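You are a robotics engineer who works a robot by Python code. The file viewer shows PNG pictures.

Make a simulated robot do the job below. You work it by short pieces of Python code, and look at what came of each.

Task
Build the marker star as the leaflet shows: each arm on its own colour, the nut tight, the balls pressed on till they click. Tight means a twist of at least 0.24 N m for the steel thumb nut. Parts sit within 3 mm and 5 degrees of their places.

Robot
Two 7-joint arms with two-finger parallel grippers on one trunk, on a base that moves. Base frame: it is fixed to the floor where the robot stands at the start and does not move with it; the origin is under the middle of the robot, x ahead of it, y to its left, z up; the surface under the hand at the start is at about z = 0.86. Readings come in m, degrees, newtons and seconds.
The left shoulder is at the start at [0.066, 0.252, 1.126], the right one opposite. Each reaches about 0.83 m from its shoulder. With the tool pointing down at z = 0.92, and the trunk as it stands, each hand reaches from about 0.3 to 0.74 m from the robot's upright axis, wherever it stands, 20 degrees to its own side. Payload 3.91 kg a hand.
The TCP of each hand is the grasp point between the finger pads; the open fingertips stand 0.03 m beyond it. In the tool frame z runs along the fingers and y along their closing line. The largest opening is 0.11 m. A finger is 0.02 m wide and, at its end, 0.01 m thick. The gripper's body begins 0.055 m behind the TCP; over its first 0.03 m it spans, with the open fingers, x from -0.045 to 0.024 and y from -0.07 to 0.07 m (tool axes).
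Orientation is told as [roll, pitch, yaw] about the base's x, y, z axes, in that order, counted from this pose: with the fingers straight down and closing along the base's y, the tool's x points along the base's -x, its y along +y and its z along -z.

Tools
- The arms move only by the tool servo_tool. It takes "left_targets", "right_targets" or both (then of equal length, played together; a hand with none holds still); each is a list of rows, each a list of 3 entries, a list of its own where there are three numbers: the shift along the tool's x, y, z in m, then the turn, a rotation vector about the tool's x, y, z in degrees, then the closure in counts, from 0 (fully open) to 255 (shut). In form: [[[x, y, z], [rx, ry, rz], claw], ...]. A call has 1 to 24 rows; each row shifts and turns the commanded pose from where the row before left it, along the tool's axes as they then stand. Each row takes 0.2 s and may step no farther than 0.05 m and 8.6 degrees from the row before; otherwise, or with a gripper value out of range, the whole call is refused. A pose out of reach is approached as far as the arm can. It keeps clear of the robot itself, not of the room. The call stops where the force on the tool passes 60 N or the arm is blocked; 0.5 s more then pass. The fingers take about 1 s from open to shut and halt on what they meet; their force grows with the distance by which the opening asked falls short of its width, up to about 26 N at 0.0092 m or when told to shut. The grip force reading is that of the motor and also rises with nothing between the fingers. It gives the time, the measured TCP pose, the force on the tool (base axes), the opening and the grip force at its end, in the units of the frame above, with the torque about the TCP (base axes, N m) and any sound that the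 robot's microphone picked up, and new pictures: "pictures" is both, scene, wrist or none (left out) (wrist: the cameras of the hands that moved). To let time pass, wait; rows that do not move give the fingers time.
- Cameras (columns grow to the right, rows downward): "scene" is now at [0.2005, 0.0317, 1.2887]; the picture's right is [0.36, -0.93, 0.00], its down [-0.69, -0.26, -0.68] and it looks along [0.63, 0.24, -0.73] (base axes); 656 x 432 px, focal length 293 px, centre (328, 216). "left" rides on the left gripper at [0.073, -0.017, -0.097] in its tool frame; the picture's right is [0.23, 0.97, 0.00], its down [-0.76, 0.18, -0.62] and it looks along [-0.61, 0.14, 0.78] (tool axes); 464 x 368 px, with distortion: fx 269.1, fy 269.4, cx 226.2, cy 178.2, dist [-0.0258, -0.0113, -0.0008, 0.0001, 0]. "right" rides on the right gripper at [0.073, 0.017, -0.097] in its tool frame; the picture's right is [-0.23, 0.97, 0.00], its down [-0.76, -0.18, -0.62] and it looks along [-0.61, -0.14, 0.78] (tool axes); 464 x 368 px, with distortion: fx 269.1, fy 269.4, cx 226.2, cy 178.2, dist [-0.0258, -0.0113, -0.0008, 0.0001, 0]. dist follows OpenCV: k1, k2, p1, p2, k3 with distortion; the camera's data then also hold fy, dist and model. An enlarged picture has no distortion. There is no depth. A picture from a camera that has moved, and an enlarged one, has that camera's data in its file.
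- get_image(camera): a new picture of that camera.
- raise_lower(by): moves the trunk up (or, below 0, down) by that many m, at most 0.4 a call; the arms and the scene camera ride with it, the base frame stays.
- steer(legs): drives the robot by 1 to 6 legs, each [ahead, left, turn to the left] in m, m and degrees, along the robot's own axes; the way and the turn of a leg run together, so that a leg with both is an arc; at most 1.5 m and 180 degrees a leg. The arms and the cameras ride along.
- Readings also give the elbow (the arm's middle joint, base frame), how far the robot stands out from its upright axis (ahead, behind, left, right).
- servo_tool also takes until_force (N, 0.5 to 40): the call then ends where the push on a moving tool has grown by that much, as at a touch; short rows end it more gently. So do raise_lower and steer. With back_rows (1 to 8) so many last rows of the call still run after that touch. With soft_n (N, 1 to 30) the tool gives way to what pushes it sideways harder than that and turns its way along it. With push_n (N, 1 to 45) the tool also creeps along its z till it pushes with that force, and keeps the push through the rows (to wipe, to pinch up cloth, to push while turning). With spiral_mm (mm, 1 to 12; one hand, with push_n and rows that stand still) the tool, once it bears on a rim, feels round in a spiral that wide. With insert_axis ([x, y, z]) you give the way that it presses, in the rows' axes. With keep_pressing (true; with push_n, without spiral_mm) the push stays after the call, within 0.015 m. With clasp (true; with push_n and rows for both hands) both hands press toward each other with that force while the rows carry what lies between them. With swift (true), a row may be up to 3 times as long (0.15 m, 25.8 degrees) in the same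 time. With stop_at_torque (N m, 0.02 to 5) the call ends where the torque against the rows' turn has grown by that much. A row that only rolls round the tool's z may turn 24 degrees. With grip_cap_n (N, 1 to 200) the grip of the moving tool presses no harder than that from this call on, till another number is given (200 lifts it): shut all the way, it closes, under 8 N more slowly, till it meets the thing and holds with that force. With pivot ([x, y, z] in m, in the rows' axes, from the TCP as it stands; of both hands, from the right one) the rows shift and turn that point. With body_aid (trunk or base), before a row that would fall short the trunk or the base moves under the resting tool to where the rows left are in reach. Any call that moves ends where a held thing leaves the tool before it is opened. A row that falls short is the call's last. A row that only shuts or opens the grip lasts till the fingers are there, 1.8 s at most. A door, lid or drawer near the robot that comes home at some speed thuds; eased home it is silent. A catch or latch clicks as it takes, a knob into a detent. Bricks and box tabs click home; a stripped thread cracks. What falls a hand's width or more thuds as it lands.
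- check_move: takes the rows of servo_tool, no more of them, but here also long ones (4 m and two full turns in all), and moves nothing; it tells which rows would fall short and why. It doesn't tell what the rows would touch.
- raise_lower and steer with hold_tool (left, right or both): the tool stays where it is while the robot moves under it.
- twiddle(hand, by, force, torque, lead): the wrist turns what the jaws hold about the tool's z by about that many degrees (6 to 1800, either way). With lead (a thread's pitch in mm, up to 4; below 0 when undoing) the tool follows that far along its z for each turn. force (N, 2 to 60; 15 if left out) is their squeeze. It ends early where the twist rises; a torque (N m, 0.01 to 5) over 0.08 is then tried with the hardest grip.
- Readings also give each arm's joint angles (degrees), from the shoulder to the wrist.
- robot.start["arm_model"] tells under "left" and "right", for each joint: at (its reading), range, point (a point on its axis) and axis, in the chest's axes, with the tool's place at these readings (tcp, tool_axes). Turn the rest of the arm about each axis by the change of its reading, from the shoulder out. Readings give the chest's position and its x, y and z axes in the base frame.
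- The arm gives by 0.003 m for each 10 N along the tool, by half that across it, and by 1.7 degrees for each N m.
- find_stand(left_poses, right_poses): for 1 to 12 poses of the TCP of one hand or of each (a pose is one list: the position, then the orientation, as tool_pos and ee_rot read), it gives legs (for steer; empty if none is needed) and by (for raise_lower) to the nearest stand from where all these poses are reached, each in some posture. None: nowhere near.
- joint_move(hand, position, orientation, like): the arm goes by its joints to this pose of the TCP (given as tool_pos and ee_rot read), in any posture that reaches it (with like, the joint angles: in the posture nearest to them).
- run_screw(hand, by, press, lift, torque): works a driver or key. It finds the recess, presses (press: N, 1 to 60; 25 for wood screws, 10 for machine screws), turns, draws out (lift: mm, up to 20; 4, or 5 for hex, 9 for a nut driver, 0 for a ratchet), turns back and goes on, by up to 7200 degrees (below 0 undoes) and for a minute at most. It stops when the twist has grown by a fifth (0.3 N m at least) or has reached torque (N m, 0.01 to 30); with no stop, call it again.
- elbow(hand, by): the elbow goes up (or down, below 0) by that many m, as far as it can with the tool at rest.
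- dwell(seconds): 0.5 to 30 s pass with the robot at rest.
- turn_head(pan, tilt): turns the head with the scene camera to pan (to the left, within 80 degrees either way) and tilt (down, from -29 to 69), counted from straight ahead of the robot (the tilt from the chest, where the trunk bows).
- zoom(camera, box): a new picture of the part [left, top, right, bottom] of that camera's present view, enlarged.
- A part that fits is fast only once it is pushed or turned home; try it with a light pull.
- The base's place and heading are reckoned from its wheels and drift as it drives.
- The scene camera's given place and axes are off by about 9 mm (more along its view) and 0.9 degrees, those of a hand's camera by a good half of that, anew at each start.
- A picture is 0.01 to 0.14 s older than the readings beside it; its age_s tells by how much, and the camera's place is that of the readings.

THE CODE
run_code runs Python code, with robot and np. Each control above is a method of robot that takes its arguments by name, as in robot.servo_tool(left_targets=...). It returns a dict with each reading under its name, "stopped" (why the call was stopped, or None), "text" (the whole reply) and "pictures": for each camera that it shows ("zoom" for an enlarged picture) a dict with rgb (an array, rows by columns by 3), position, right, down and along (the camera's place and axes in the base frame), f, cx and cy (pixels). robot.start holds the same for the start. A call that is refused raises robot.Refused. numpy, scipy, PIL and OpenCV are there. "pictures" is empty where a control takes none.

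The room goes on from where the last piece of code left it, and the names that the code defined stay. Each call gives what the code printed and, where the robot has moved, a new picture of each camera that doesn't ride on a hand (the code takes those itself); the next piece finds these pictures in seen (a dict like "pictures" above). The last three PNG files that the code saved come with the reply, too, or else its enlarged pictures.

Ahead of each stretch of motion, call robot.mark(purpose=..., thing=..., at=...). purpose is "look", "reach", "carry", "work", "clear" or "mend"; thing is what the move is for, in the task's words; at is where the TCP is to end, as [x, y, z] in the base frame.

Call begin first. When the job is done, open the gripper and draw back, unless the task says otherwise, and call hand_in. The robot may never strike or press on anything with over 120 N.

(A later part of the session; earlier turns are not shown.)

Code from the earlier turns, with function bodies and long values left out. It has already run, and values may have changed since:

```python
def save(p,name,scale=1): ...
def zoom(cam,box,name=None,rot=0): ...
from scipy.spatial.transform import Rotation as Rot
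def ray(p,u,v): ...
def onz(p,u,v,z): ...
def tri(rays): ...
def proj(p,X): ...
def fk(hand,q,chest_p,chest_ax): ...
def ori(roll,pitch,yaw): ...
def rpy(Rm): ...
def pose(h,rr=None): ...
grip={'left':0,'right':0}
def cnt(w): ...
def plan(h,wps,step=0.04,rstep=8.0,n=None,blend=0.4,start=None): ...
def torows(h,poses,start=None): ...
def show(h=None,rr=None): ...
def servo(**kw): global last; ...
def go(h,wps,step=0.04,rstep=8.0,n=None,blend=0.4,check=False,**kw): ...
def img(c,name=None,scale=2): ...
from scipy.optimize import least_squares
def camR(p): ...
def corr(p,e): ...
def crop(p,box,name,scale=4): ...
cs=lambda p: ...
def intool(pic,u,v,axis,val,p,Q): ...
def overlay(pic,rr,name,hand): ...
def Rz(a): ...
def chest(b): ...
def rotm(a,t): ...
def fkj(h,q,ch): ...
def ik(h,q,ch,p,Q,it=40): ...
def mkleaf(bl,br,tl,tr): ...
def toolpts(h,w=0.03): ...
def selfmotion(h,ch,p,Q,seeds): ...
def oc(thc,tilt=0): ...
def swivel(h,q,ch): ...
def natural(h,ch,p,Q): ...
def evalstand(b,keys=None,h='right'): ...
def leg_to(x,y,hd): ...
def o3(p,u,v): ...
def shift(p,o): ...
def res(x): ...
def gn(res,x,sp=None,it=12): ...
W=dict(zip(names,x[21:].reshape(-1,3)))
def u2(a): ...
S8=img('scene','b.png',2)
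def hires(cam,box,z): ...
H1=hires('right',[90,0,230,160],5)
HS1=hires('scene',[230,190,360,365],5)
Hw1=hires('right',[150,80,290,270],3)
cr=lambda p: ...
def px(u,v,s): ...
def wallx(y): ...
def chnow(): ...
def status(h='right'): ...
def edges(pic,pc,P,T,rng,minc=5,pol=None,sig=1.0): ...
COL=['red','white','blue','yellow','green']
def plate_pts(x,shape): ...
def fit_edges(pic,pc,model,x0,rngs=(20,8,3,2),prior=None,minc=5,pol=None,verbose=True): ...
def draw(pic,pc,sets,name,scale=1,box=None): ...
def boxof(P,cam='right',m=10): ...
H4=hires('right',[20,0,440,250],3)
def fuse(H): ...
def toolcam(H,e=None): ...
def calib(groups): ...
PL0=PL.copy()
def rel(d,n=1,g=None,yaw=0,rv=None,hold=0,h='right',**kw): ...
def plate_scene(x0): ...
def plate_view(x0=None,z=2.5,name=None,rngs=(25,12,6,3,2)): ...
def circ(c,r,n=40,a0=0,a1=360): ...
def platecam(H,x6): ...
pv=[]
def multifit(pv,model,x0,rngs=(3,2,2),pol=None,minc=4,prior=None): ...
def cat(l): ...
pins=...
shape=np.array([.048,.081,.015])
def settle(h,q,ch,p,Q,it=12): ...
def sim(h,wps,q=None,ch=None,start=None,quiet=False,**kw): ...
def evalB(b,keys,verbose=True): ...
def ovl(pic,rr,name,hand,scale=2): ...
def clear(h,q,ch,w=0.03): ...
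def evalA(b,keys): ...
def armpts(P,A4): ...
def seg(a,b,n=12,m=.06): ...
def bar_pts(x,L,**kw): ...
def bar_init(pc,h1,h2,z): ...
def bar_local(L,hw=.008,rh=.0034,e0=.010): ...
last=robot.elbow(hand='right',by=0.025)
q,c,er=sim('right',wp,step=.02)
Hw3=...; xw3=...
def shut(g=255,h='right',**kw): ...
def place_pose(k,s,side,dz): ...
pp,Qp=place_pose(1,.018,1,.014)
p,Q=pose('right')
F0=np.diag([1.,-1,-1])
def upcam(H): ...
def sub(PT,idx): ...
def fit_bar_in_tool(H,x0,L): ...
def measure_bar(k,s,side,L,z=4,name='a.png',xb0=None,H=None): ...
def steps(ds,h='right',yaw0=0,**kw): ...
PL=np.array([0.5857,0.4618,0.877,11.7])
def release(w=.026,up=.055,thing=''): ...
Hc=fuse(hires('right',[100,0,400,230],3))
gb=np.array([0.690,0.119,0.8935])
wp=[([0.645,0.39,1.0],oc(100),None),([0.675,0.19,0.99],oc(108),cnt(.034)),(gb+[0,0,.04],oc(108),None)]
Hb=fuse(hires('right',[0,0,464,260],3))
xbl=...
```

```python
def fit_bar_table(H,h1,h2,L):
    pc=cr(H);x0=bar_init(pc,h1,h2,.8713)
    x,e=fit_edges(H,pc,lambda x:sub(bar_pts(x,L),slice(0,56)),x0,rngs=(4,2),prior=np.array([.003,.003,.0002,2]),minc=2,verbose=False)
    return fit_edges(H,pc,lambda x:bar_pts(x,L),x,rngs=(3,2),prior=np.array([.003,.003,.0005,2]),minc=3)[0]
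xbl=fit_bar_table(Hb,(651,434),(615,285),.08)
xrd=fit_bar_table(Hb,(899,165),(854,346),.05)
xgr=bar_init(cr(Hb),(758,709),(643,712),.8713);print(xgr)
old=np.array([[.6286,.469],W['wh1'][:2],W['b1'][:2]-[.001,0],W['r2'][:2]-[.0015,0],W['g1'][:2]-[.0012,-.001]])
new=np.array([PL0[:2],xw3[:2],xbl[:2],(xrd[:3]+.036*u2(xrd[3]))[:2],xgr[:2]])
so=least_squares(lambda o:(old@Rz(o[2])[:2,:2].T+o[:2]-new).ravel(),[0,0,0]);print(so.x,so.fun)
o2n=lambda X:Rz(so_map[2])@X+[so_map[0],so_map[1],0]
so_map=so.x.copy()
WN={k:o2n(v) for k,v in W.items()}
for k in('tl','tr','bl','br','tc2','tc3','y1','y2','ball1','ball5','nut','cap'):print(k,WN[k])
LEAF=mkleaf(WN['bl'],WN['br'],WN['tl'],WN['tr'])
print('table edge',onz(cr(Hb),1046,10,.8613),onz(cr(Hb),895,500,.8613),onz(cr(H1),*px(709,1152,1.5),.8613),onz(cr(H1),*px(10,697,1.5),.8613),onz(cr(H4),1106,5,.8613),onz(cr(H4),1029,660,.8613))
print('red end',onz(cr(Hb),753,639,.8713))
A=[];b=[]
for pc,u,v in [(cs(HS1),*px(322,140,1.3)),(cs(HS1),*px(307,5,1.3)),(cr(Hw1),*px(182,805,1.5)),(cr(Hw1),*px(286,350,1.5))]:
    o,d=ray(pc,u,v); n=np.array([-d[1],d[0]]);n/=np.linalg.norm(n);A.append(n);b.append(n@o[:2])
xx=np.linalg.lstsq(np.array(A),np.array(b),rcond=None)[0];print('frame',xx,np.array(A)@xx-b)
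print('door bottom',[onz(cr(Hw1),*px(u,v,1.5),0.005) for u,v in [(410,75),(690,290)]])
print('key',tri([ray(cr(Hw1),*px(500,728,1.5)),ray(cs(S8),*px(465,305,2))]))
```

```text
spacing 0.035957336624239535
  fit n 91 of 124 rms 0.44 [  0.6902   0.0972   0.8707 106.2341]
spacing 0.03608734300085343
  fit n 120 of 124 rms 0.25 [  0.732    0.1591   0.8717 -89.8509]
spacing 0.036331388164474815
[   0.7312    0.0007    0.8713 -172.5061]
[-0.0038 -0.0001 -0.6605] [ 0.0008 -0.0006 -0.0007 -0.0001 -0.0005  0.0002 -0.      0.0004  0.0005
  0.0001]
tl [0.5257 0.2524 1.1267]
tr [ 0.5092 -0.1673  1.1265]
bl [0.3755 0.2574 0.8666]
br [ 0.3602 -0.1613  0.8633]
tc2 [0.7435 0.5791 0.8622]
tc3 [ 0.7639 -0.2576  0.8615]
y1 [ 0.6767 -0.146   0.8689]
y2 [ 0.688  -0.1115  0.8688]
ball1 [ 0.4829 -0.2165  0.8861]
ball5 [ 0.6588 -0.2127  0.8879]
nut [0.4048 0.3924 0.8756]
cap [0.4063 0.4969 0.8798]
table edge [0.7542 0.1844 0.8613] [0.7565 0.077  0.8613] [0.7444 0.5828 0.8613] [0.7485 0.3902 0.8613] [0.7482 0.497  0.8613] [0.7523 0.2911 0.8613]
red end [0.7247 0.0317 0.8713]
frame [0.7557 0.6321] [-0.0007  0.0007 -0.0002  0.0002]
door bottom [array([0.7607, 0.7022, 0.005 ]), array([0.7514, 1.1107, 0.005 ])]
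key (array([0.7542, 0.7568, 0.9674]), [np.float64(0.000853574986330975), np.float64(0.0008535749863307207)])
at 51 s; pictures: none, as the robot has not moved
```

```python
def wallx(y): return 0.7565-0.023*(y-0.077)+0.014
def grip_bar(x,s,side,L):
    g=x[:3]+s*u2(x[3]);g[2]=x[2]+0.022
    wp=[(g+[0,0,.018],oc(x[3] if side>0 else x[3]+180),cnt(.028)),(g,None,None)]
    q,c,er=sim('right',wp,step=.02);assert c.min()>0.006 and er<.001
    go('right',wp,step=.02);status()
    H=fuse(hires('right',[120,0,330,220],4));xb,eb=fit_bar_in_tool(H,np.r_[-side*s,0,-.022,0 if side>0 else 180,0],L)
    draw(H,upcam(H),[(bar_pts(xb,L)[0],(255,0,0))],'b.png',.8)
    return xb
xb=grip_bar(xbl,.018,1,.075)
assert abs(xb[1])<.003 and abs(xb[2]+.022)<.002
shut()
pp,Qp=place_pose(2,.018,1,.0135)
robot.mark(purpose="carry",thing="the blue arm",at=(pp-[0,0,.0135]).round(4).tolist())
p,Q=pose('right')
wp=[(p+[-0.003,0.005,.08],None,None),([0.655,0.33,1.0],oc(110),None),([pp[0],pp[1],.99],Qp,None),(pp,Qp,None)]
q,c,er=sim('right',wp,step=.035);assert c.min()>0.02
def goh(wp,step=.035,hold=1,**kw):
    rows=torows('right',plan('right',wp,step=step,**kw));rows+=[[[0,0,0],[0,0,0],rows[-1][2]]]*hold
    n=int(np.ceil(len(rows)/24));m=int(np.ceil(len(rows)/n))
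    for i in range(0,len(rows),m):
        servo(right_targets=rows[i:i+m])
        if last['stopped']: break
    show('right');status()
goh(wp)
dp,dy,xb,x6,H,ep=measure_bar(2,.018,1,.075,z=3,xb0=np.r_[xb[0],0,xb[2],0,0])
```

```text
sim rows 4 min clear [0.065 0.077 0.015] at [3 3 0] end q [ 101.   70. -125.   92.  -90.   58.  -43.] sw 65 err 0.0001
right pos [0.6845, 0.1143, 0.8904] rot [-0.1, -0.1, -73.5] F [-0.1, 0.1, -0.5] T [-0.01, 0.0, 0.0] w 0.029 gf 0.1 q [100.3, 70.1, -123.8, 92.6, -90.9, 58.3, -43.1] elb [0.5419, -0.1047, 1.2478]
 t 52.6 stopped None ["right joints allow a turn about the tool's z of: [210.0, -130.0]"]
 clear(arm-leaf,tool-leaf,wall) [0.063 0.076 0.02 ] swivel 65 chest [0.0575 0.2132 1.2589]
  holes only 40 [-0.0144 -0.0012 -0.0167 -1.1571 -3.9725]
  fit n 57 of 124 rms 0.56 [-0.0148 -0.001  -0.0174 -1.2759 -3.7485]
Traceback (most recent call last):
  File "code53", line 12, in <module>
    assert abs(xb[1])<.003 and abs(xb[2]+.022)<.002
           ^^^^^^^^^^^^^^^^^^^^^^^^^^^^^^^^^^^^^^^^
AssertionError
at 53 s; pictures: scene, b.png
```

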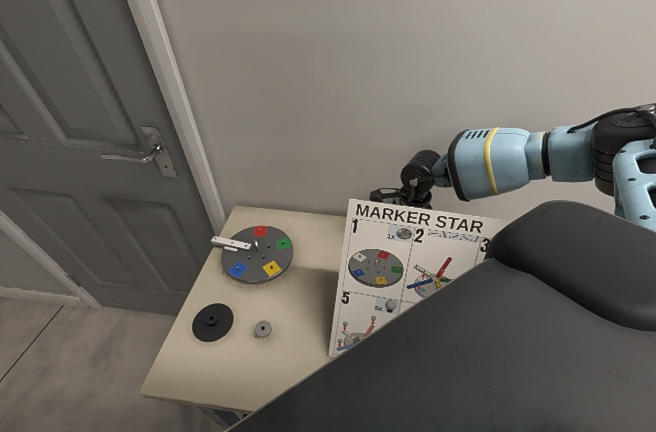

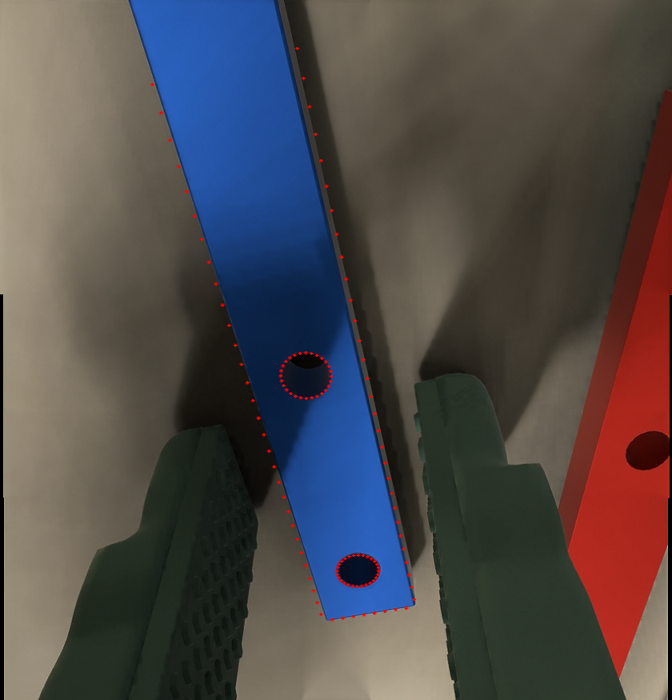

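```python
def fit_edges(pic,pc,model,x0,rngs=(20,8,3,2),prior=None,minc=5,pol=None,verbose=True,xp=None):
    x=np.array(x0,float);xp=np.array(x0 if xp is None else xp,float)
    for rg in rngs:
        P,T=model(x)[:2];q,n,ok=edges(pic,pc,P,T,rg,minc,pol);c=max(.5,rg/6)
        def f(x):
            r=((proj(pc,model(x)[0])-q)*n).sum(1)[ok];r=np.sign(r)*np.sqrt(np.log1p((r/c)**2))*.5
            return r if prior is None else np.r_[r,(x-xp)/prior*0.3]
        x=least_squares(f,x,x_scale='jac',max_nfev=60).x
    r=((proj(pc,model(x)[0])-q)*n).sum(1);ok&=np.abs(r)<1.2
    if verbose: print('  fit n',ok.sum(),'of',len(ok),'rms',np.sqrt(np.mean(r[ok]**2)).round(2),x)
    return x,(q,n,ok)
def fit_bar_in_tool(H,x0,L):
    pc=upcam(H);best=None
    for dz in (0,.0012,-.0012):
        x1=np.array(x0,float);x1[2]+=dz
        xb,eb=fit_edges(H,pc,lambda x:sub(bar_pts(np.r_[x[:2],x1[2],x[2],x1[4]],L),np.r_[0:56,116:124]),x1[[0,1,3]],rngs=(14,8,4,2),prior=np.array([.001,.001,.5]),minc=2,verbose=False)
        x1[[0,1,3]]=xb
        xb,eb=fit_edges(H,pc,lambda x:bar_pts(x,L),x1,rngs=(2,2,2),prior=np.array([.001,.001,.0005,.5,.15]),minc=2,verbose=False)
        r=((proj(pc,bar_pts(xb,L)[0])-eb[0])*eb[1]).sum(1)[eb[2]];sc=np.exp(-r**2/.5).sum()
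        if best is None or sc>best[0]: best=(sc,xb,eb,np.sqrt(np.mean(r**2)))
    print('  bar in tool',best[1],'n',best[2][2].sum(),'rms',best[3].round(2));return best[1],best[2]
H=fuse(hires('right',[120,0,330,220],4));xb,eb=fit_bar_in_tool(H,np.r_[-.018,0,-.022,0,0],.075);print(H['tool'][0])
draw(H,upcam(H),[(bar_pts(xb,.075)[0],(255,0,0))],'b.png',1)
```

```text
bar in tool [-0.0174 -0.0006 -0.0212 -0.2831 -0.1316] n 77 rms 0.39
[0.6848 0.115  0.8911]
at 53 s; pictures: b.png
```

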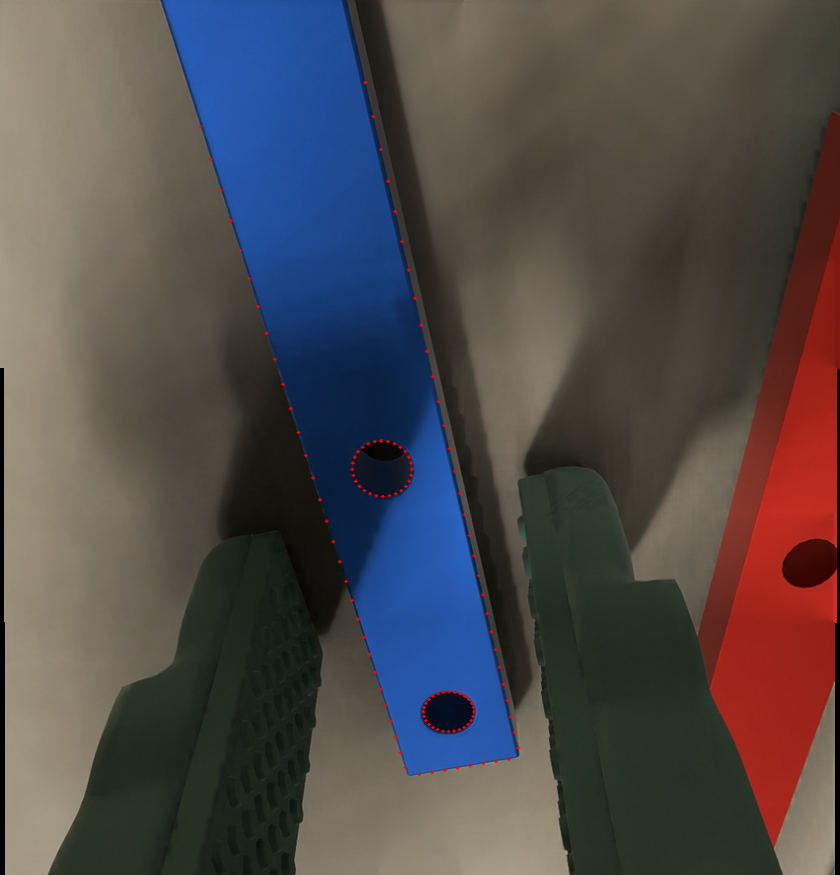

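```python
def fit_bar_in_tool(H,x0,L,pp=.1):
    pc=upcam(H);best=None
    idx=np.r_[0:86,116:124] if abs(x0[3])<90 else np.r_[0:56,86:124]
    mod=lambda x:sub(bar_pts(x,L),idx)
    for dz in (0,.001,-.001):
        x1=np.array(x0,float);x1[2]+=dz
        xb,eb=fit_edges(H,pc,lambda x:sub(bar_pts(np.r_[x[:2],x1[2],x[2],x1[4]],L),np.r_[0:56,116:124]),x1[[0,1,3]],rngs=(14,8,4,2),prior=np.array([.001,.001,.5]),minc=2,verbose=False)
        x1[[0,1,3]]=xb
        xb,eb=fit_edges(H,pc,mod,x1,rngs=(2,2,2),prior=np.array([.001,.001,.0003,.5,pp]),minc=2,verbose=False,xp=x0)
        r=((proj(pc,mod(xb)[0])-eb[0])*eb[1]).sum(1)[eb[2]];sc=np.exp(-r**2/.5).sum()
        if best is None or sc>best[0]: best=(sc,xb,eb,np.sqrt(np.mean(r**2)))
    print('  bar in tool',best[1],'n',best[2][2].sum(),'rms',best[3].round(2));return best[1],best[2]
xb,eb=fit_bar_in_tool(H,np.r_[-.018,0,-.022,0,0],.075,pp=.03)
_=fit_bar_in_tool(Hw3,np.r_[-.018,0,-.022,0,0],.075,pp=.03)
shut()
pp,Qp=place_pose(2,.018,1,.0135)
robot.mark(purpose="carry",thing="the blue arm",at=(pp-[0,0,.0135]).round(4).tolist())
p,Q=pose('right')
wp=[(p+[-0.003,0.005,.08],None,None),([0.655,0.33,1.0],oc(110),None),([pp[0],pp[1],.99],Qp,None),(pp,Qp,None)]
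q,c,er=sim('right',wp,step=.035);assert c.min()>0.015
def goh(wp,step=.035,hold=1,**kw):
    rows=torows('right',plan('right',wp,step=step,**kw));rows+=[[[0,0,0],[0,0,0],rows[-1][2]]]*hold
    n=int(np.ceil(len(rows)/24));m=int(np.ceil(len(rows)/n))
    for i in range(0,len(rows),m):
        servo(right_targets=rows[i:i+m])
        if last['stopped']: break
    show('right');status()
goh(wp)
xbb=np.r_[xb[0],0,xb[2],0,0]
dp,dy,xb,x6,H,ep=measure_bar(2,.018,1,.075,z=3,xb0=xbb)
```

```text
bar in tool [-0.0175 -0.0006 -0.0214 -0.2925 -0.0142] n 57 rms 0.39
  bar in tool [-0.0181 -0.0006 -0.0219  0.0653  0.026 ] n 94 rms 0.37
right pos [0.6845, 0.1141, 0.8905] rot [0.1, -0.2, -73.7] F [-0.1, -0.2, 0.6] T [0.01, -0.01, 0.05] w 0.0152 gf 25.8 q [100.3, 70.2, -123.8, 92.6, -90.9, 58.3, -42.8] elb [0.5451, -0.104, 1.2448]
 t 53.1 stopped None ["right joints allow a turn about the tool's z of: [210.0, -130.0]"]
 sim rows 18 min clear [0.039 0.076 0.021] at [17  4  0] end q [  95.   17. -113.   70.  -84.   67.  -63.] sw 72 err 0.0
right pos [0.5431, 0.4826, 0.9216] rot [0.1, 0.2, -24.5] F [-0.4, -0.2, -0.7] T [0.02, -0.03, 0.03] w 0.0152 gf 26.2 q [94.8, 17.2, -111.5, 69.9, -84.9, 67.6, -62.3] elb [0.5296, 0.1949, 1.2289]
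 t 57.1 stopped None ["right joints allow a turn about the tool's z of: [240.0, -110.0]"]
 clear(arm-leaf,tool-leaf,wall) [0.037 0.177 0.152] swivel 73 chest [0.0571 0.213  1.2591]
  bar in tool [-0.0167 -0.0002 -0.0205  0.2648 -0.0071] n 49 rms 0.44
  fit n 102 of 280 rms 0.51 [ 0.5828  0.4636  0.8794 11.6759  0.6383  0.1476]
  pin-hole mm [-0.86 -0.76 -4.  ] [-0.84 -0.72 -3.89] dp [-0.85 -0.74 -3.95] dyaw -0.08
at 57 s; pictures: scene, a.png
```

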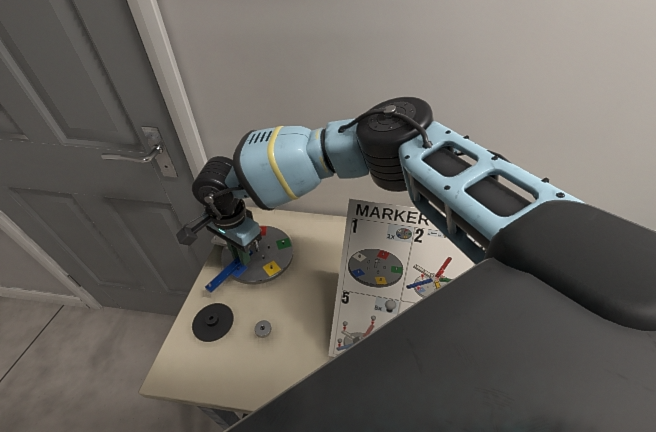

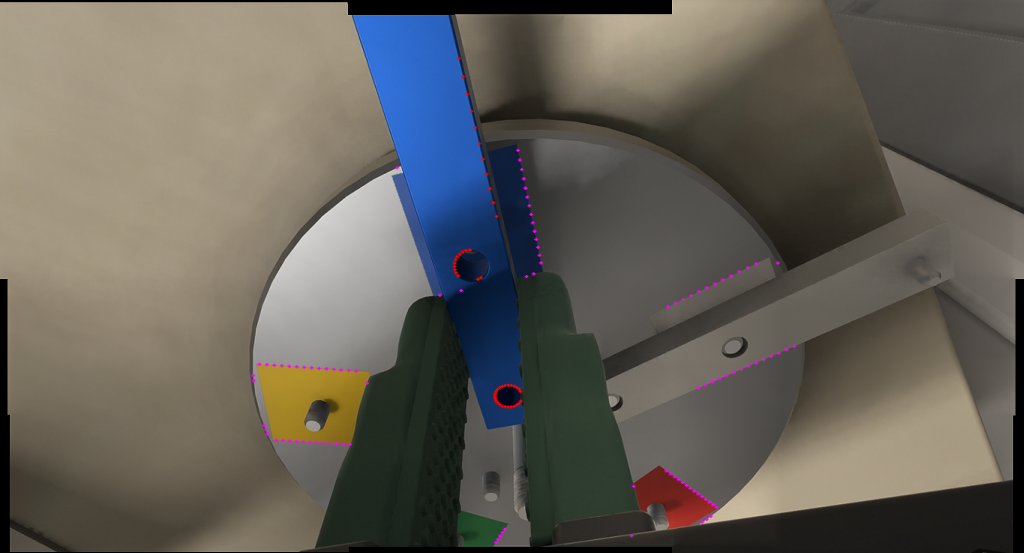

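```python
def hidden(o,P,boxes):
    hid=np.zeros(len(P),bool)
    for c,M,lo,hi in boxes:
        a=M.T@(o-c);d=(P-c)@M-a;d=np.where(np.abs(d)<1e-9,1e-9,d)
        t1=(np.array(lo)-a)/d;t2=(np.array(hi)-a)/d
        tn=np.minimum(t1,t2).max(1);tf=np.maximum(t1,t2).min(1);hid|=(tn<tf)&(tn<1)&(tf>0)
    return hid
def finger_boxes(H,m=.0015):
    p,Q=H['tool'];w=H.get('w',last['right_grip_width'])/2
    return [(p,Q,[-.011-m,w-m,-.06],[.011+m,w+.0105+m,.03+m]),(p,Q,[-.011-m,-w-.0105-m,-.06],[.011+m,-w+m,.03+m]),
            (p,Q,[-.011-m,w-m,-.06],[.011+m,w+.014+m,.001]),(p,Q,[-.011-m,-w-.014-m,-.06],[.011+m,-w+m,.001]),(p,Q,[-.045,-.07,-.09],[.024,.07,-.053])]
LEN=dict(red=.126,white=.094,blue=.114,yellow=.075,green=.099)
placed=[1]
def bar_box(k,PLx,m=.002): return (PLx[:3],Rz(PLx[3]+72*k),[.018-m,-.008-m,-.001],[.028+LEN[COL[k]]+m,.008+m,.0105])
ptop=multifit(pv[:3],lambda x:cat([circ(r*u2(72*k)+[0,0,x[0]],x[1],24) for k in range(5) for r in pins[:2]]),[.009,.0022],rngs=(1.5,1.5),pol=np.ones(3)/1.7)
stop=multifit(pv[:3],lambda x:circ([0,0,x[0]],x[1],24),[.0376,.0031],rngs=(1.5,1.5),pol=np.ones(3)/1.7)
def plate_full(x):
    P,T=cat([plate_pts(np.zeros(4),shape)]+[circ(r*u2(72*k)+[0,0,ptop[0]*.995],ptop[1],10) for k in range(5) for r in (.028,.064)]+[circ([0,0,stop[0]*.995],stop[1],12)])
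    M=Rot.from_rotvec(np.radians([x[4],x[5],0])).as_matrix()@Rz(x[3]);return P@M.T+x[:3],T@M.T
def fit_plate(H,extra=[]):
    pc=cr(H);x0=np.r_[PL,0,0];x=x0
    for rngs,m in (((16,10,5),.003),((4,2,2),.0012)):
        P=plate_full(x)[0];hid=hidden(pc['position'],P,finger_boxes(H,m)+extra)
        hid[:280]|=hidden(pc['position'],P[:280],[bar_box(k,x,m) for k in placed])
        if m>.002: hid[280:]=True
        idx=np.where(~hid)[0]
        x,e=fit_edges(H,pc,lambda x:sub(plate_full(x),idx),x,rngs=rngs,prior=np.array([.0015,.0015,.0005,.2,.1,.1]),minc=2.5,xp=x0,verbose=m<.002)
    return x,e
def fit_bar_in_tool(H,x0,L,pp=.1):
    pc=upcam(H);best=None
    idx=np.r_[0:86,116:124] if abs(x0[3])>90 else np.r_[0:56,86:124]
    p,Q=H['tool'];P=bar_pts(x0,L)[0]@F0@Q.T+p;vis=~hidden(cr(H)['position'],P,finger_boxes(H,-.0002));idx=idx[vis[idx]];i0=np.r_[0:56,116:124];i0=i0[vis[i0]]
    mod=lambda x:sub(bar_pts(x,L),idx)
    for dz in (0,.001,-.001):
        x1=np.array(x0,float);x1[2]+=dz
        xb,eb=fit_edges(H,pc,lambda x:sub(bar_pts(np.r_[x[:2],x1[2],x[2],x1[4]],L),i0),x1[[0,1,3]],rngs=(14,8,4,2),prior=np.array([.001,.001,.5]),minc=2,verbose=False)
        x1[[0,1,3]]=xb
        xb,eb=fit_edges(H,pc,mod,x1,rngs=(2,2,2),prior=np.array([.001,.001,.0003,.5,pp]),minc=2,verbose=False,xp=x0)
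        r=((proj(pc,mod(xb)[0])-eb[0])*eb[1]).sum(1)[eb[2]];sc=np.exp(-r**2/.5).sum()
        if best is None or sc>best[0]: best=(sc,xb,eb,np.sqrt(np.mean(r**2)))
    print('  bar in tool',best[1],'n',best[2][2].sum(),'of',len(idx),'rms',best[3].round(2));return best[1],best[2]
def measure_bar(k,s,side,L,z=3,name='a.png',xb0=None,H=None):
    H=H or fuse(hires('right',[0,0,464,250],z));pc=upcam(H);p,Q=H['tool'];M=Q@F0
    x0=np.r_[-side*s,0,-.022,0 if side>0 else 180,0] if xb0 is None else xb0
    xb,eb=fit_bar_in_tool(H,x0,L)
    Mb=Rz(xb[3])@Rot.from_euler('y',xb[4],degrees=True).as_matrix()
    x6,ep=fit_plate(H,[(p+M@xb[:3],M@Mb,[-.0115,-.0095,-.0105],[LEN[COL[k]]+.002,.0095,.0005])])
    Mp=Rot.from_rotvec(np.radians([x6[4],x6[5],0])).as_matrix()
    pin=[x6[:3]+Mp@(r*u2(x6[3]+72*k)+[0,0,.008]) for r in(.028,.064)]
    hol=[p+M@(xb[:3]+Mb@[r,0,-.010]) for r in(0,.036)]
    d=[a-b for a,b in zip(pin,hol)];an=lambda v:np.degrees(np.arctan2(v[1],v[0]))
    dy=(an(pin[1]-pin[0])-an(hol[1]-hol[0])+180)%360-180
    mid=(hol[0]+hol[1])/2;dp=(pin[0]+pin[1])/2-(p+Rz(dy)@(mid-p))
    print('  pin-hole mm',(d[0]*1000).round(2),(d[1]*1000).round(2),'dp',(dp*1000).round(2),'dyaw',round(dy,2))
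    if name: draw(H,pc,[(eb[0][eb[2]],(255,0,0)),(ep[0][ep[2]],(255,0,255))],name,1)
    return dp,dy,xb,x6,H,ep
dp,dy,xb,x6,H,ep=measure_bar(2,.018,1,.075)
```

```text
n 719 of 719 med 0.15 [0.00887, 0.0021]
  n 72 of 72 med 0.12 [0.03812, 0.00298]
  bar in tool [-0.0179  0.     -0.0222 -0.0944 -0.0488] n 60 of 77 rms 0.55
  fit n 128 of 130 rms 0.23 [ 0.5848  0.4626  0.8766 11.65    0.1204  0.0029]
  pin-hole mm [ 0.02 -0.98 -5.28] [-0.04 -1.13 -5.41] dp [-0.01 -1.05 -5.34] dyaw 0.25
at 57 s; pictures: a.png
```

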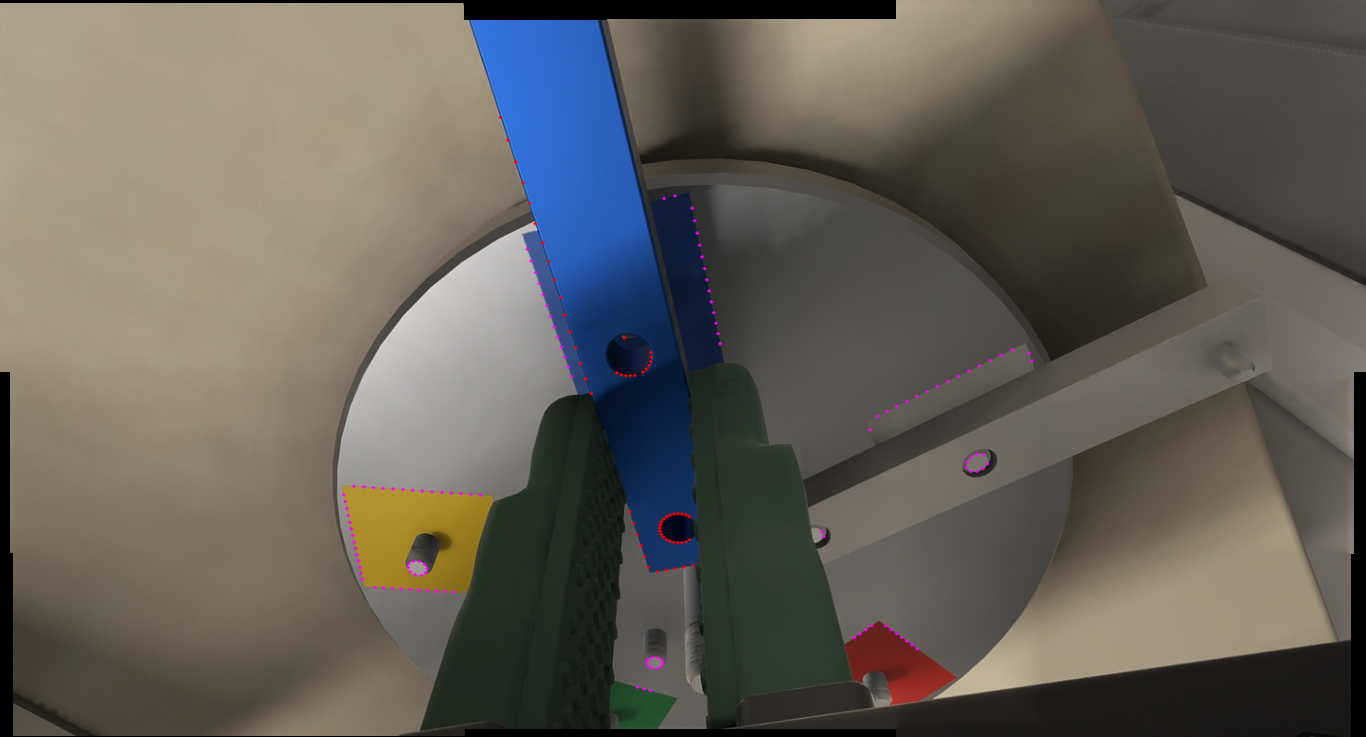

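```python
def lower_bar(dp,dy):
    tot=-dp[2]+.008+.002;n=int(np.ceil((tot-.0015)/.0025))
    steps([([dp[0],dp[1],-.0015],None)]+[([0,0,-(tot-.0015)/n],None)]*n,yaw0=dy*.8,until_force=6)
lower_bar(dp,dy);status()
dp,dy,xb,x6,H,ep=measure_bar(2,.018,1,.075)
```

```text
right pos [0.5433, 0.4813, 0.9077] rot [0.0, 0.2, -24.1] F [-0.6, 0.7, -0.3] T [0.02, -0.02, 0.0] w 0.0152 gf 26.6 q [93.3, 16.8, -111.9, 68.7, -85.6, 66.5, -63.2] elb [0.5276, 0.1956, 1.2191]
 t 58.9 stopped None ["right joints allow a turn about the tool's z of: [240.0, -100.0]"]
 clear(arm-leaf,tool-leaf,wall) [0.028 0.177 0.152] swivel 73 chest [0.057  0.2128 1.2591]
  bar in tool [-0.0184  0.0001 -0.0226 -0.1661 -0.0459] n 55 of 77 rms 0.56
  fit n 120 of 121 rms 0.24 [ 0.5846  0.4619  0.8767 11.6131  0.0951  0.007 ]
  pin-hole mm [-1.26  0.43  9.46] [-1.23  0.49  9.33] dp [-1.24  0.46  9.4 ] dyaw -0.11
at 59 s; pictures: scene, a.png
```

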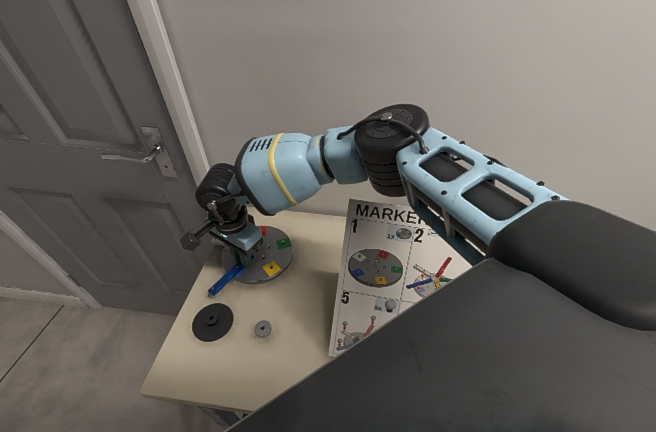

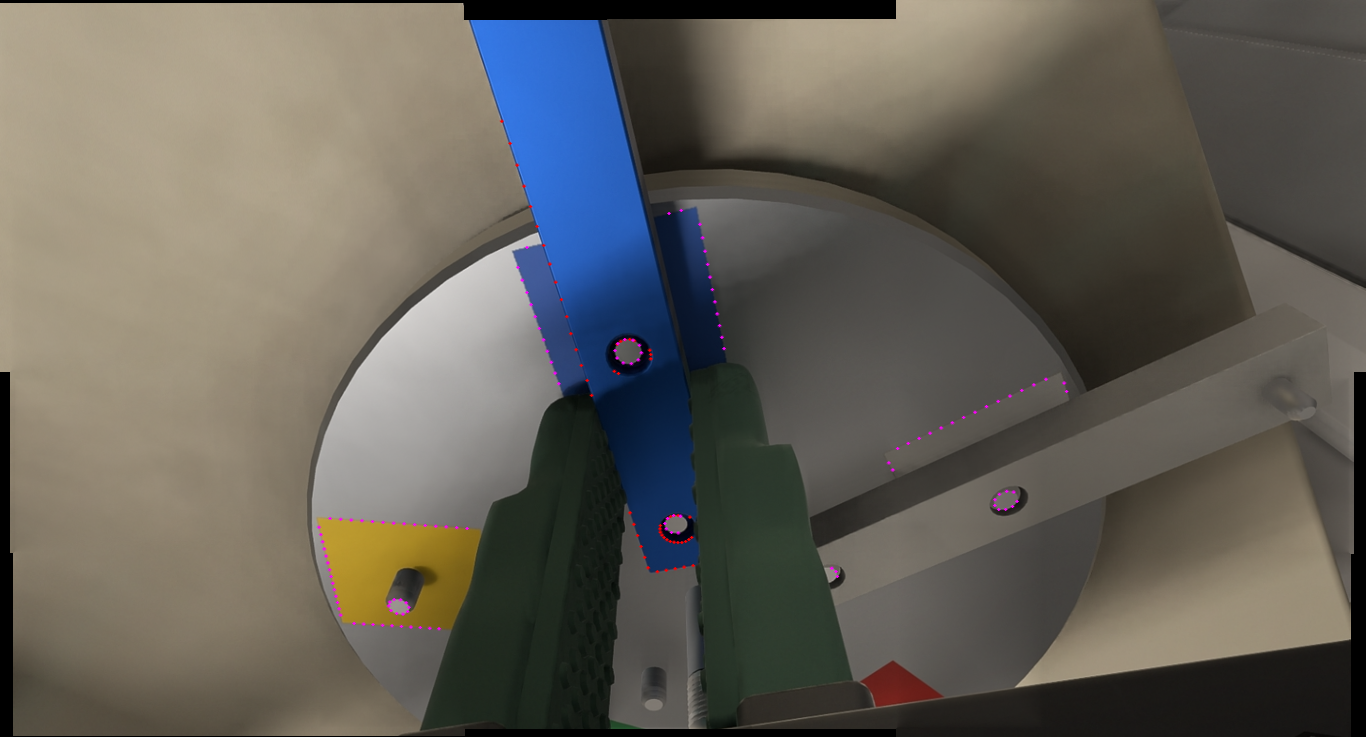

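```python
release(thing="the blue arm",up=.06);status();placed=[1,2]
Hc=fuse(hires('right',[100,0,400,230],3));save(Hc,'a.png')
def tcp_from(pt,Q,loc): return np.array(pt)-Q@np.array(loc)
Nl=[.0096,0,.03]
Q1=oc(180,25);Q2=oc(180,10)
a1=tcp_from([0.7450,0.099,0.865],Q1,Nl);a2=tcp_from([0.706,0.099,0.865],Q2,Nl);print(a1,a2)
gg=xgr[:3]+.03*u2(xgr[3]);gg[2]=.8933
wp=[([0.66,0.39,1.0],oc(170),cnt(.05)),([0.70,0.18,0.985],oc(180,12),None),(a1+[-.002,0,.025],Q1,None)]
sim('right',wp);sim('right',wp+[(a1,Q1,None)]);sim('right',wp+[(a1,Q1,None),(a2,Q2,None)])
wq=wp+[(a1,Q1,None),(a2,Q2,None),(a2+[.003,0,.04],None,None),(gg+[0,0,.04],oc(xgr[3]),cnt(.03)),(gg,None,None)]
sim('right',wq);go('right',wq,check=True)
```

```text
right pos [0.544, 0.481, 0.9689] rot [0.0, 0.2, -24.1] F [-0.6, 0.3, 1.0] T [0.02, 0.01, 0.02] w 0.0259 gf 0.0 q [99.5, 18.6, -111.0, 73.2, -82.2, 70.7, -62.1] elb [0.5346, 0.1877, 1.255]
 t 60.4 stopped None ["right joints allow a turn about the tool's z of: [240.0, -110.0]"]
 clear(arm-leaf,tool-leaf,wall) [0.066 0.17  0.153] swivel 72 chest [0.0564 0.213  1.2587]
[0.741  0.099  0.8962] [0.7102 0.099  0.8962]
 sim rows 13 min clear [0.051 0.035 0.01 ] at [12  9 12] end q [ 103.   75. -125.  100. -123.   53.  -97.] sw 68 err 0.0
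 sim rows 14 min clear [0.048 0.035 0.008] at [13  9 13] end q [  99.   73. -125.   97. -125.   50.  -95.] sw 65 err 0.0
 sim rows 16 min clear [0.05  0.036 0.01 ] at [12  9 12] end q [ 101.   73. -125.   95. -103.   54. -111.] sw 66 err 0.0
 sim rows 20 min clear [0.048 0.035 0.009] at [12  9 12] end q [ 102.   84. -125.   89.  -89.   59. -141.] sw 66 err 0.0
20 every row is in reach
at 60 s; pictures: scene, a.png
```

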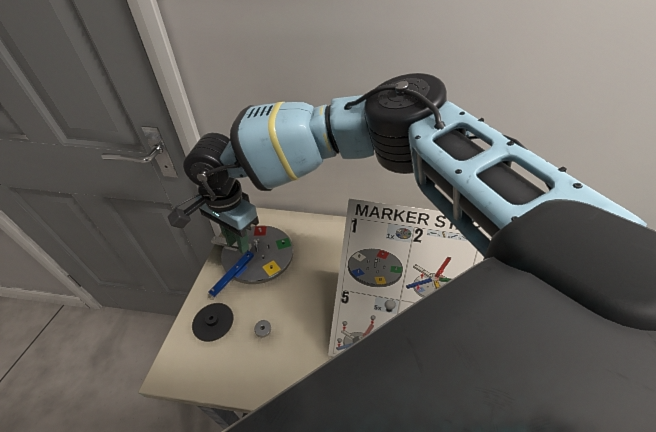

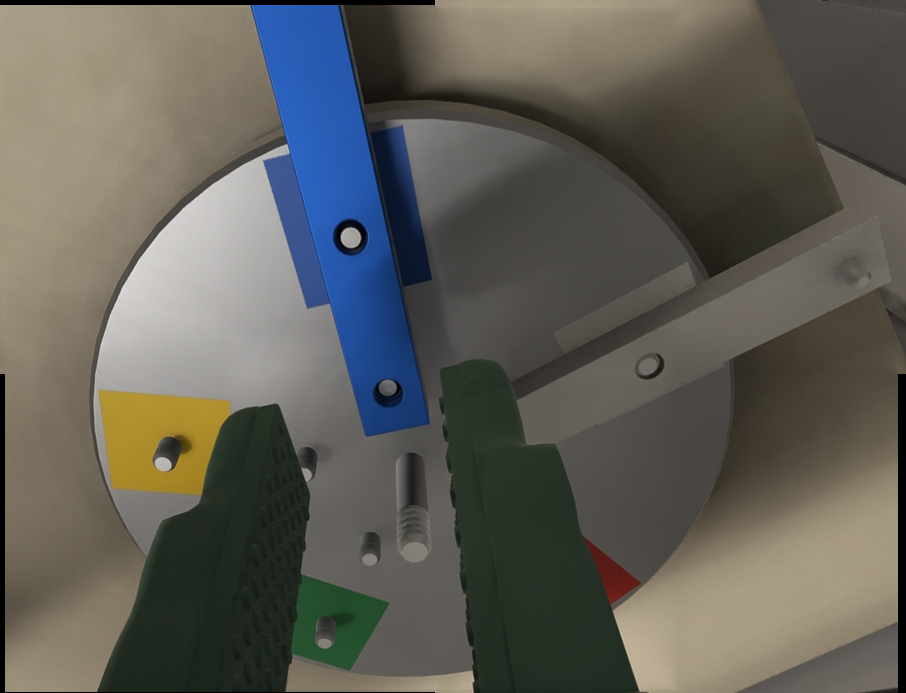

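```python
def check_bar(k,H=None,x6=None,L=.07):
    H=H or fuse(hires('right',[0,0,464,250],3))
    if x6 is None: x6,ep=fit_plate(H)
    pc=platecam(H,x6);best=None
    for th in (0,1.5,3,4.5,6):
        x0=np.r_[.028*u2(72*k)+[0,0,.01+.056*np.radians(th)],72*k,th]
        def mod(x): return bar_pts(np.r_[x[:2],.01+.056*np.radians(x[3]),x[2],x[3]],L)
        x,e=fit_edges(H,pc,mod,x0[[0,1,3,4]],rngs=(4,2,2),prior=np.array([.0003,.0003,.3,1]),minc=2,verbose=False)
        r=((proj(pc,mod(x)[0])-e[0])*e[1]).sum(1)[e[2]];sc=np.exp(-r**2/.5).sum()
        if best is None or sc>best[0]:best=(sc,x,e)
    print(COL[k],'score',round(best[0]),'offset mm',((best[1][:2]-.028*u2(72*k)[:2])*1000).round(2),'yaw',round(best[1][2]-72*k,2),'tilt',round(best[1][3],2))
    return H,x6
H,x6=check_bar(2);check_bar(1,H,x6)
Hs=hires('scene',[195,235,300,310],6);save(Hs,'a.png',1.6)
Z=hires('right',[170,40,290,160],6);save(Z,'b.png',1.3)
```

```text
fit n 203 of 204 rms 0.2 [ 0.5844  0.4619  0.878  11.5828  0.0504  0.0347]
blue score 64 offset mm [ 0.74 -0.54] yaw 0.16 tilt 0.61
white score 64 offset mm [0.29 0.23] yaw 0.91 tilt -0.97
at 60 s; pictures: a.png, b.png
```

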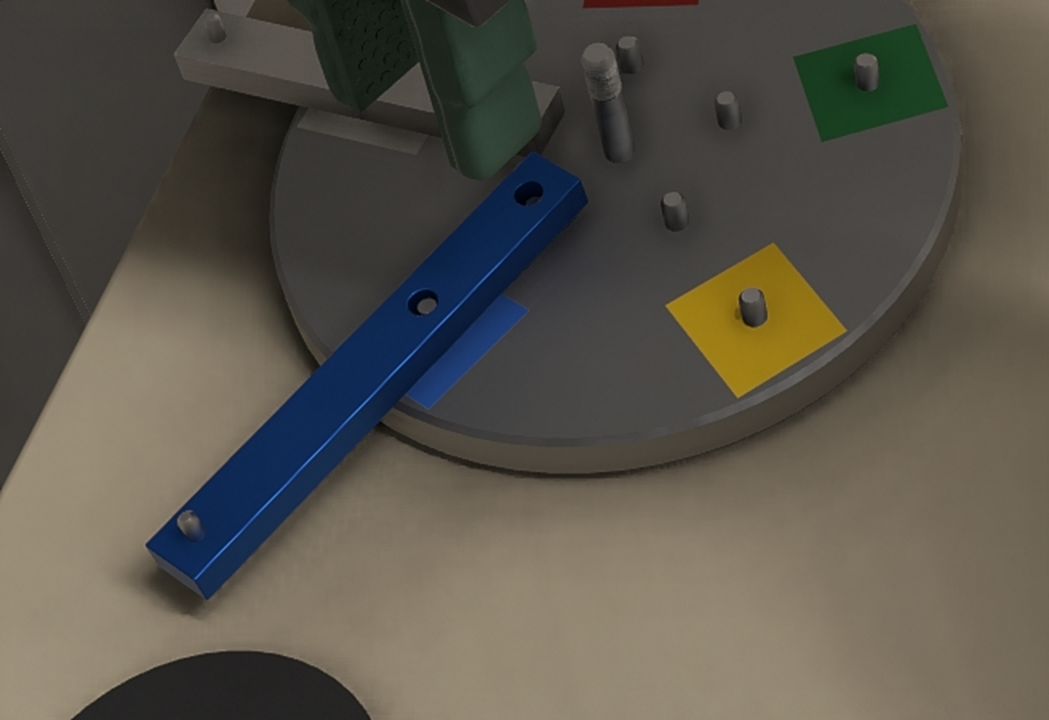

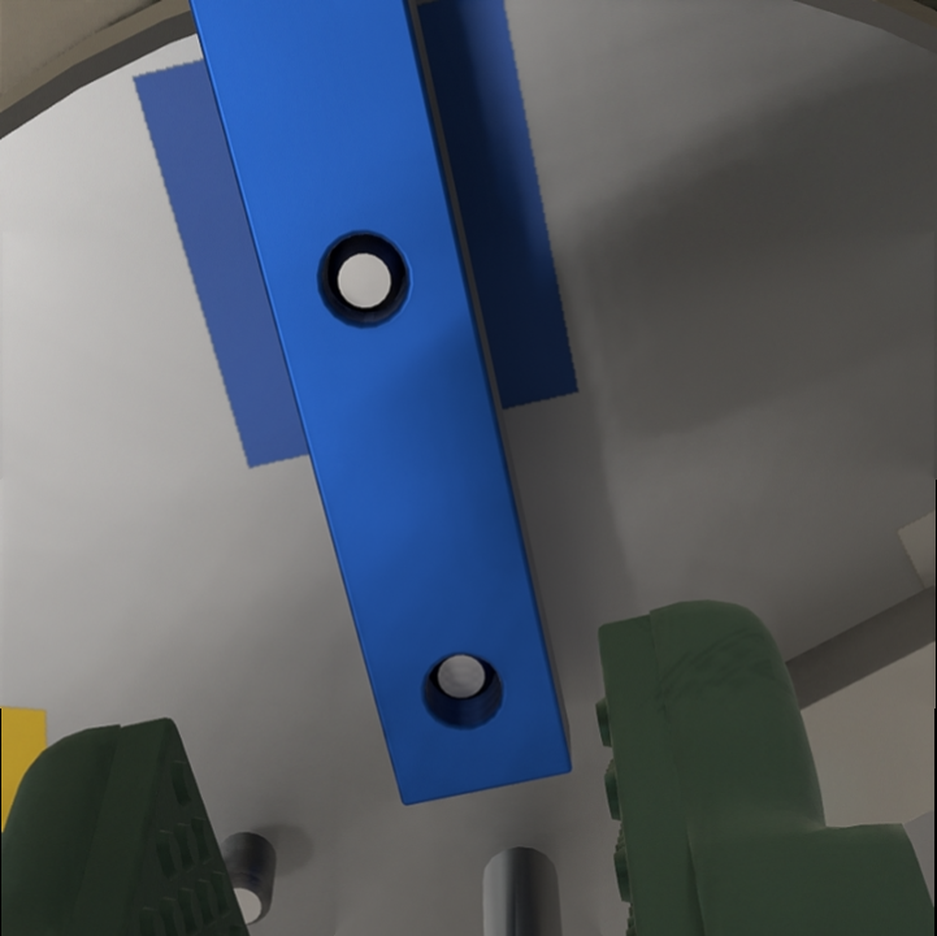

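```python
robot.mark(purpose="reach",thing="the red arm, which lies too near the wall to grip",at=a1.round(4).tolist())
goh(wp)
Hr=fuse(hires('right',[0,0,464,260],3));save(Hr,'a.png')
xr2,e=fit_edges(Hr,cr(Hr),lambda x:bar_pts(x,.12),xrd,rngs=(16,8,4,2),prior=np.array([.003,.003,.0002,.5]))
draw(Hr,cr(Hr),[(bar_pts(xr2,.12)[0],(0,255,0))],'a.png')
```

```text
right pos [0.7393, 0.099, 0.9213] rot [0.1, -25.1, 0.0] F [0.1, 1.2, -0.1] T [0.0, -0.03, 0.01] w 0.0499 gf 0.2 q [101.7, 76.1, -123.0, 100.8, -124.0, 53.8, -97.4] elb [0.524, -0.132, 1.246]
 t 63.9 stopped None ["right joints allow a turn about the tool's z of: [270.0, -80.0]"]
 clear(arm-leaf,tool-leaf,wall) [0.048 0.042 0.012] swivel 68 chest [0.0565 0.2132 1.2592]
  fit n 124 of 124 rms 0.34 [  0.731    0.1592   0.8709 -89.8342]
at 64 s; pictures: scene, a.png
```

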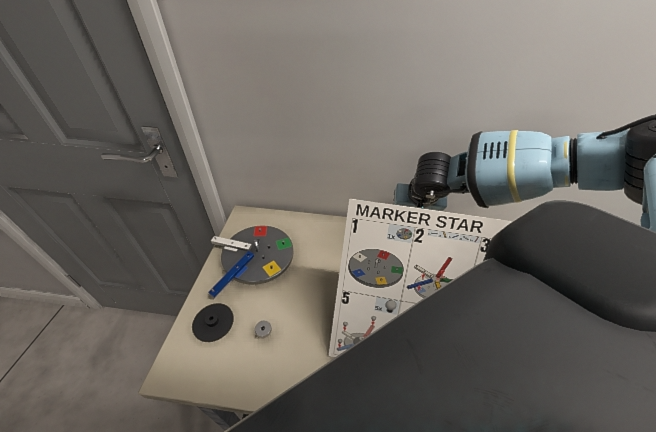

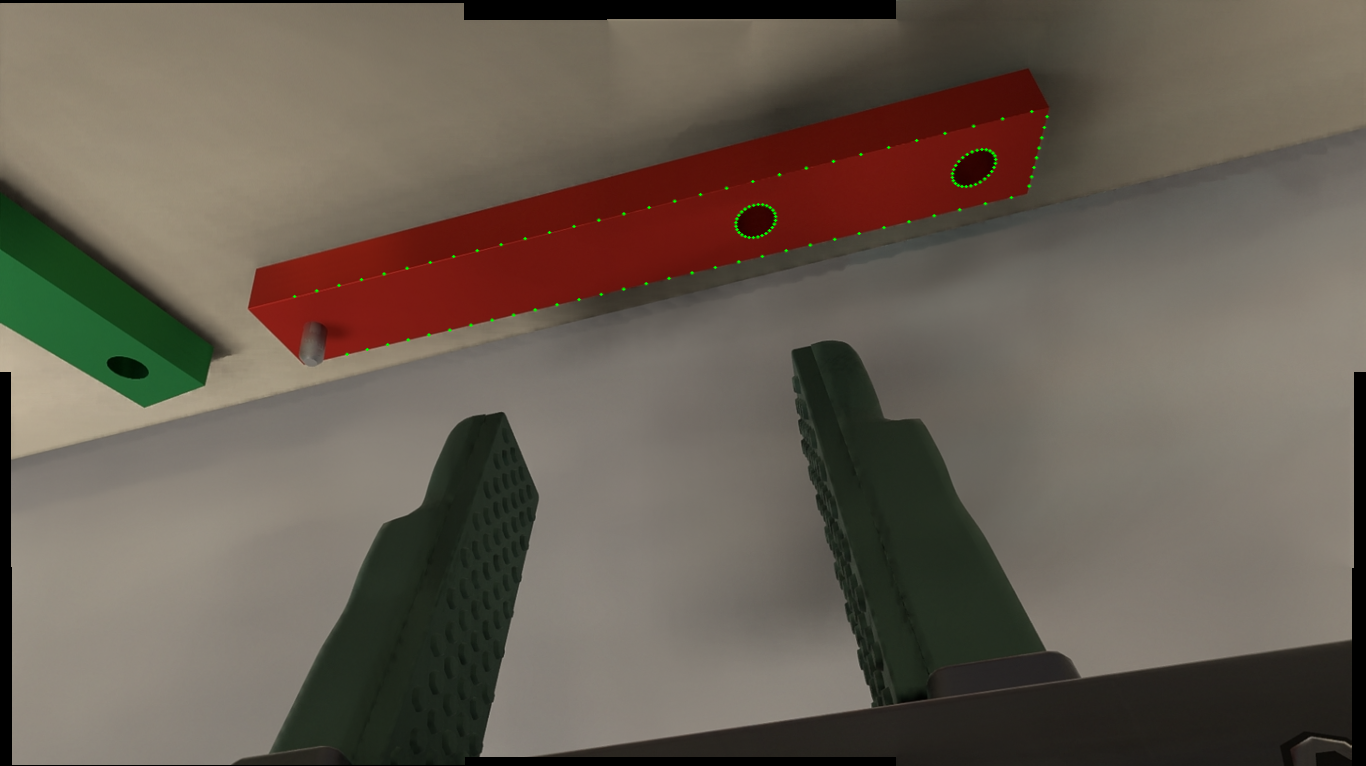

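```python
print('red length',(onz(cr(Hr),248,308,xr2[2])-xr2[:3])@u2(xr2[3]))
steps([([.0012,0,-.008],None),([0,0,-.009],None),([0,0,-.008],None)],until_force=4);status()
assert not last['stopped']
a2=tcp_from([0.704,0.099,0.865],Q2,Nl)
robot.mark(purpose="work",thing="the red arm, drawn away from the wall",at=a2.round(4).tolist())
go('right',[(a2,Q2,None)],step=.009)
Hr2=fuse(hires('right',[0,0,464,260],3))
xr3,e=fit_edges(Hr2,cr(Hr2),lambda x:bar_pts(x,.12),np.r_[.695,xr2[1:]],rngs=(20,10,4,2),prior=np.array([.003,.003,.0002,.5]))
draw(Hr2,cr(Hr2),[(bar_pts(xr3,.12)[0],(0,255,0))],'a.png',.7)
robot.mark(purpose="reach",thing="the green arm",at=gg.round(4).tolist())
wp=[(a2+[.004,0,.04],None,None),(gg+[0,0,.04],oc(xgr[3]),cnt(.034))]
q,c,er=sim('right',wp,step=.03);assert c.min()>.01
goh(wp,step=.03,hold=0)
Hg=fuse(hires('right',[0,0,464,260],3));save(Hg,'b.png')
```

```text
red length 0.12659563653187145
right pos [0.7391, 0.0995, 0.8964] rot [0.1, -25.1, -0.1] F [-0.9, -0.4, -0.5] T [-0.03, -0.02, -0.03] w 0.0499 gf 0.0 q [98.2, 73.9, -123.5, 98.1, -125.7, 50.4, -95.0] elb [0.5299, -0.127, 1.2407]
 t 65.3 stopped None ["right joints allow a turn about the tool's z of: [270.0, -80.0]"]
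 clear(arm-leaf,tool-leaf,wall) [0.046 0.04  0.011] swivel 66 chest [0.0565 0.2132 1.2592]
right pos [0.71, 0.0978, 0.8979] rot [0.0, -10.2, 0.0] F [0.1, -0.3, 0.4] T [0.02, -0.01, 0.01] w 0.0499 gf 0.1 q [99.5, 74.0, -122.0, 95.7, -104.1, 55.2, -110.7] elb [0.5306, -0.1239, 1.2403]
 t 66.6 stopped None ["right joints allow a turn about the tool's z of: [280.0, -60.0]"]
  fit n 118 of 124 rms 0.33 [  0.6958   0.159    0.8718 -90.0539]
 sim rows 6 min clear [0.056 0.04  0.018] at [5 0 5] end q [ 105.   87. -120.   93.  -91.   67. -141.] sw 72 err 0.0
right pos [0.7008, -0.003, 0.934] rot [0.0, 0.2, 7.7] F [0.3, 0.5, -0.5] T [-0.02, -0.01, 0.0] w 0.0334 gf 0.1 q [102.6, 87.6, -117.6, 93.0, -90.9, 66.9, -141.1] elb [0.4862, -0.1873, 1.2451]
 t 68.4 stopped None ["right joints allow a turn about the tool's z of: [310.0, -30.0]"]
 clear(arm-leaf,tool-leaf,wall) [0.056 0.055 0.02 ] swivel 73 chest [0.0564 0.2131 1.2592]
at 68 s; pictures: scene, a.png, b.png
```

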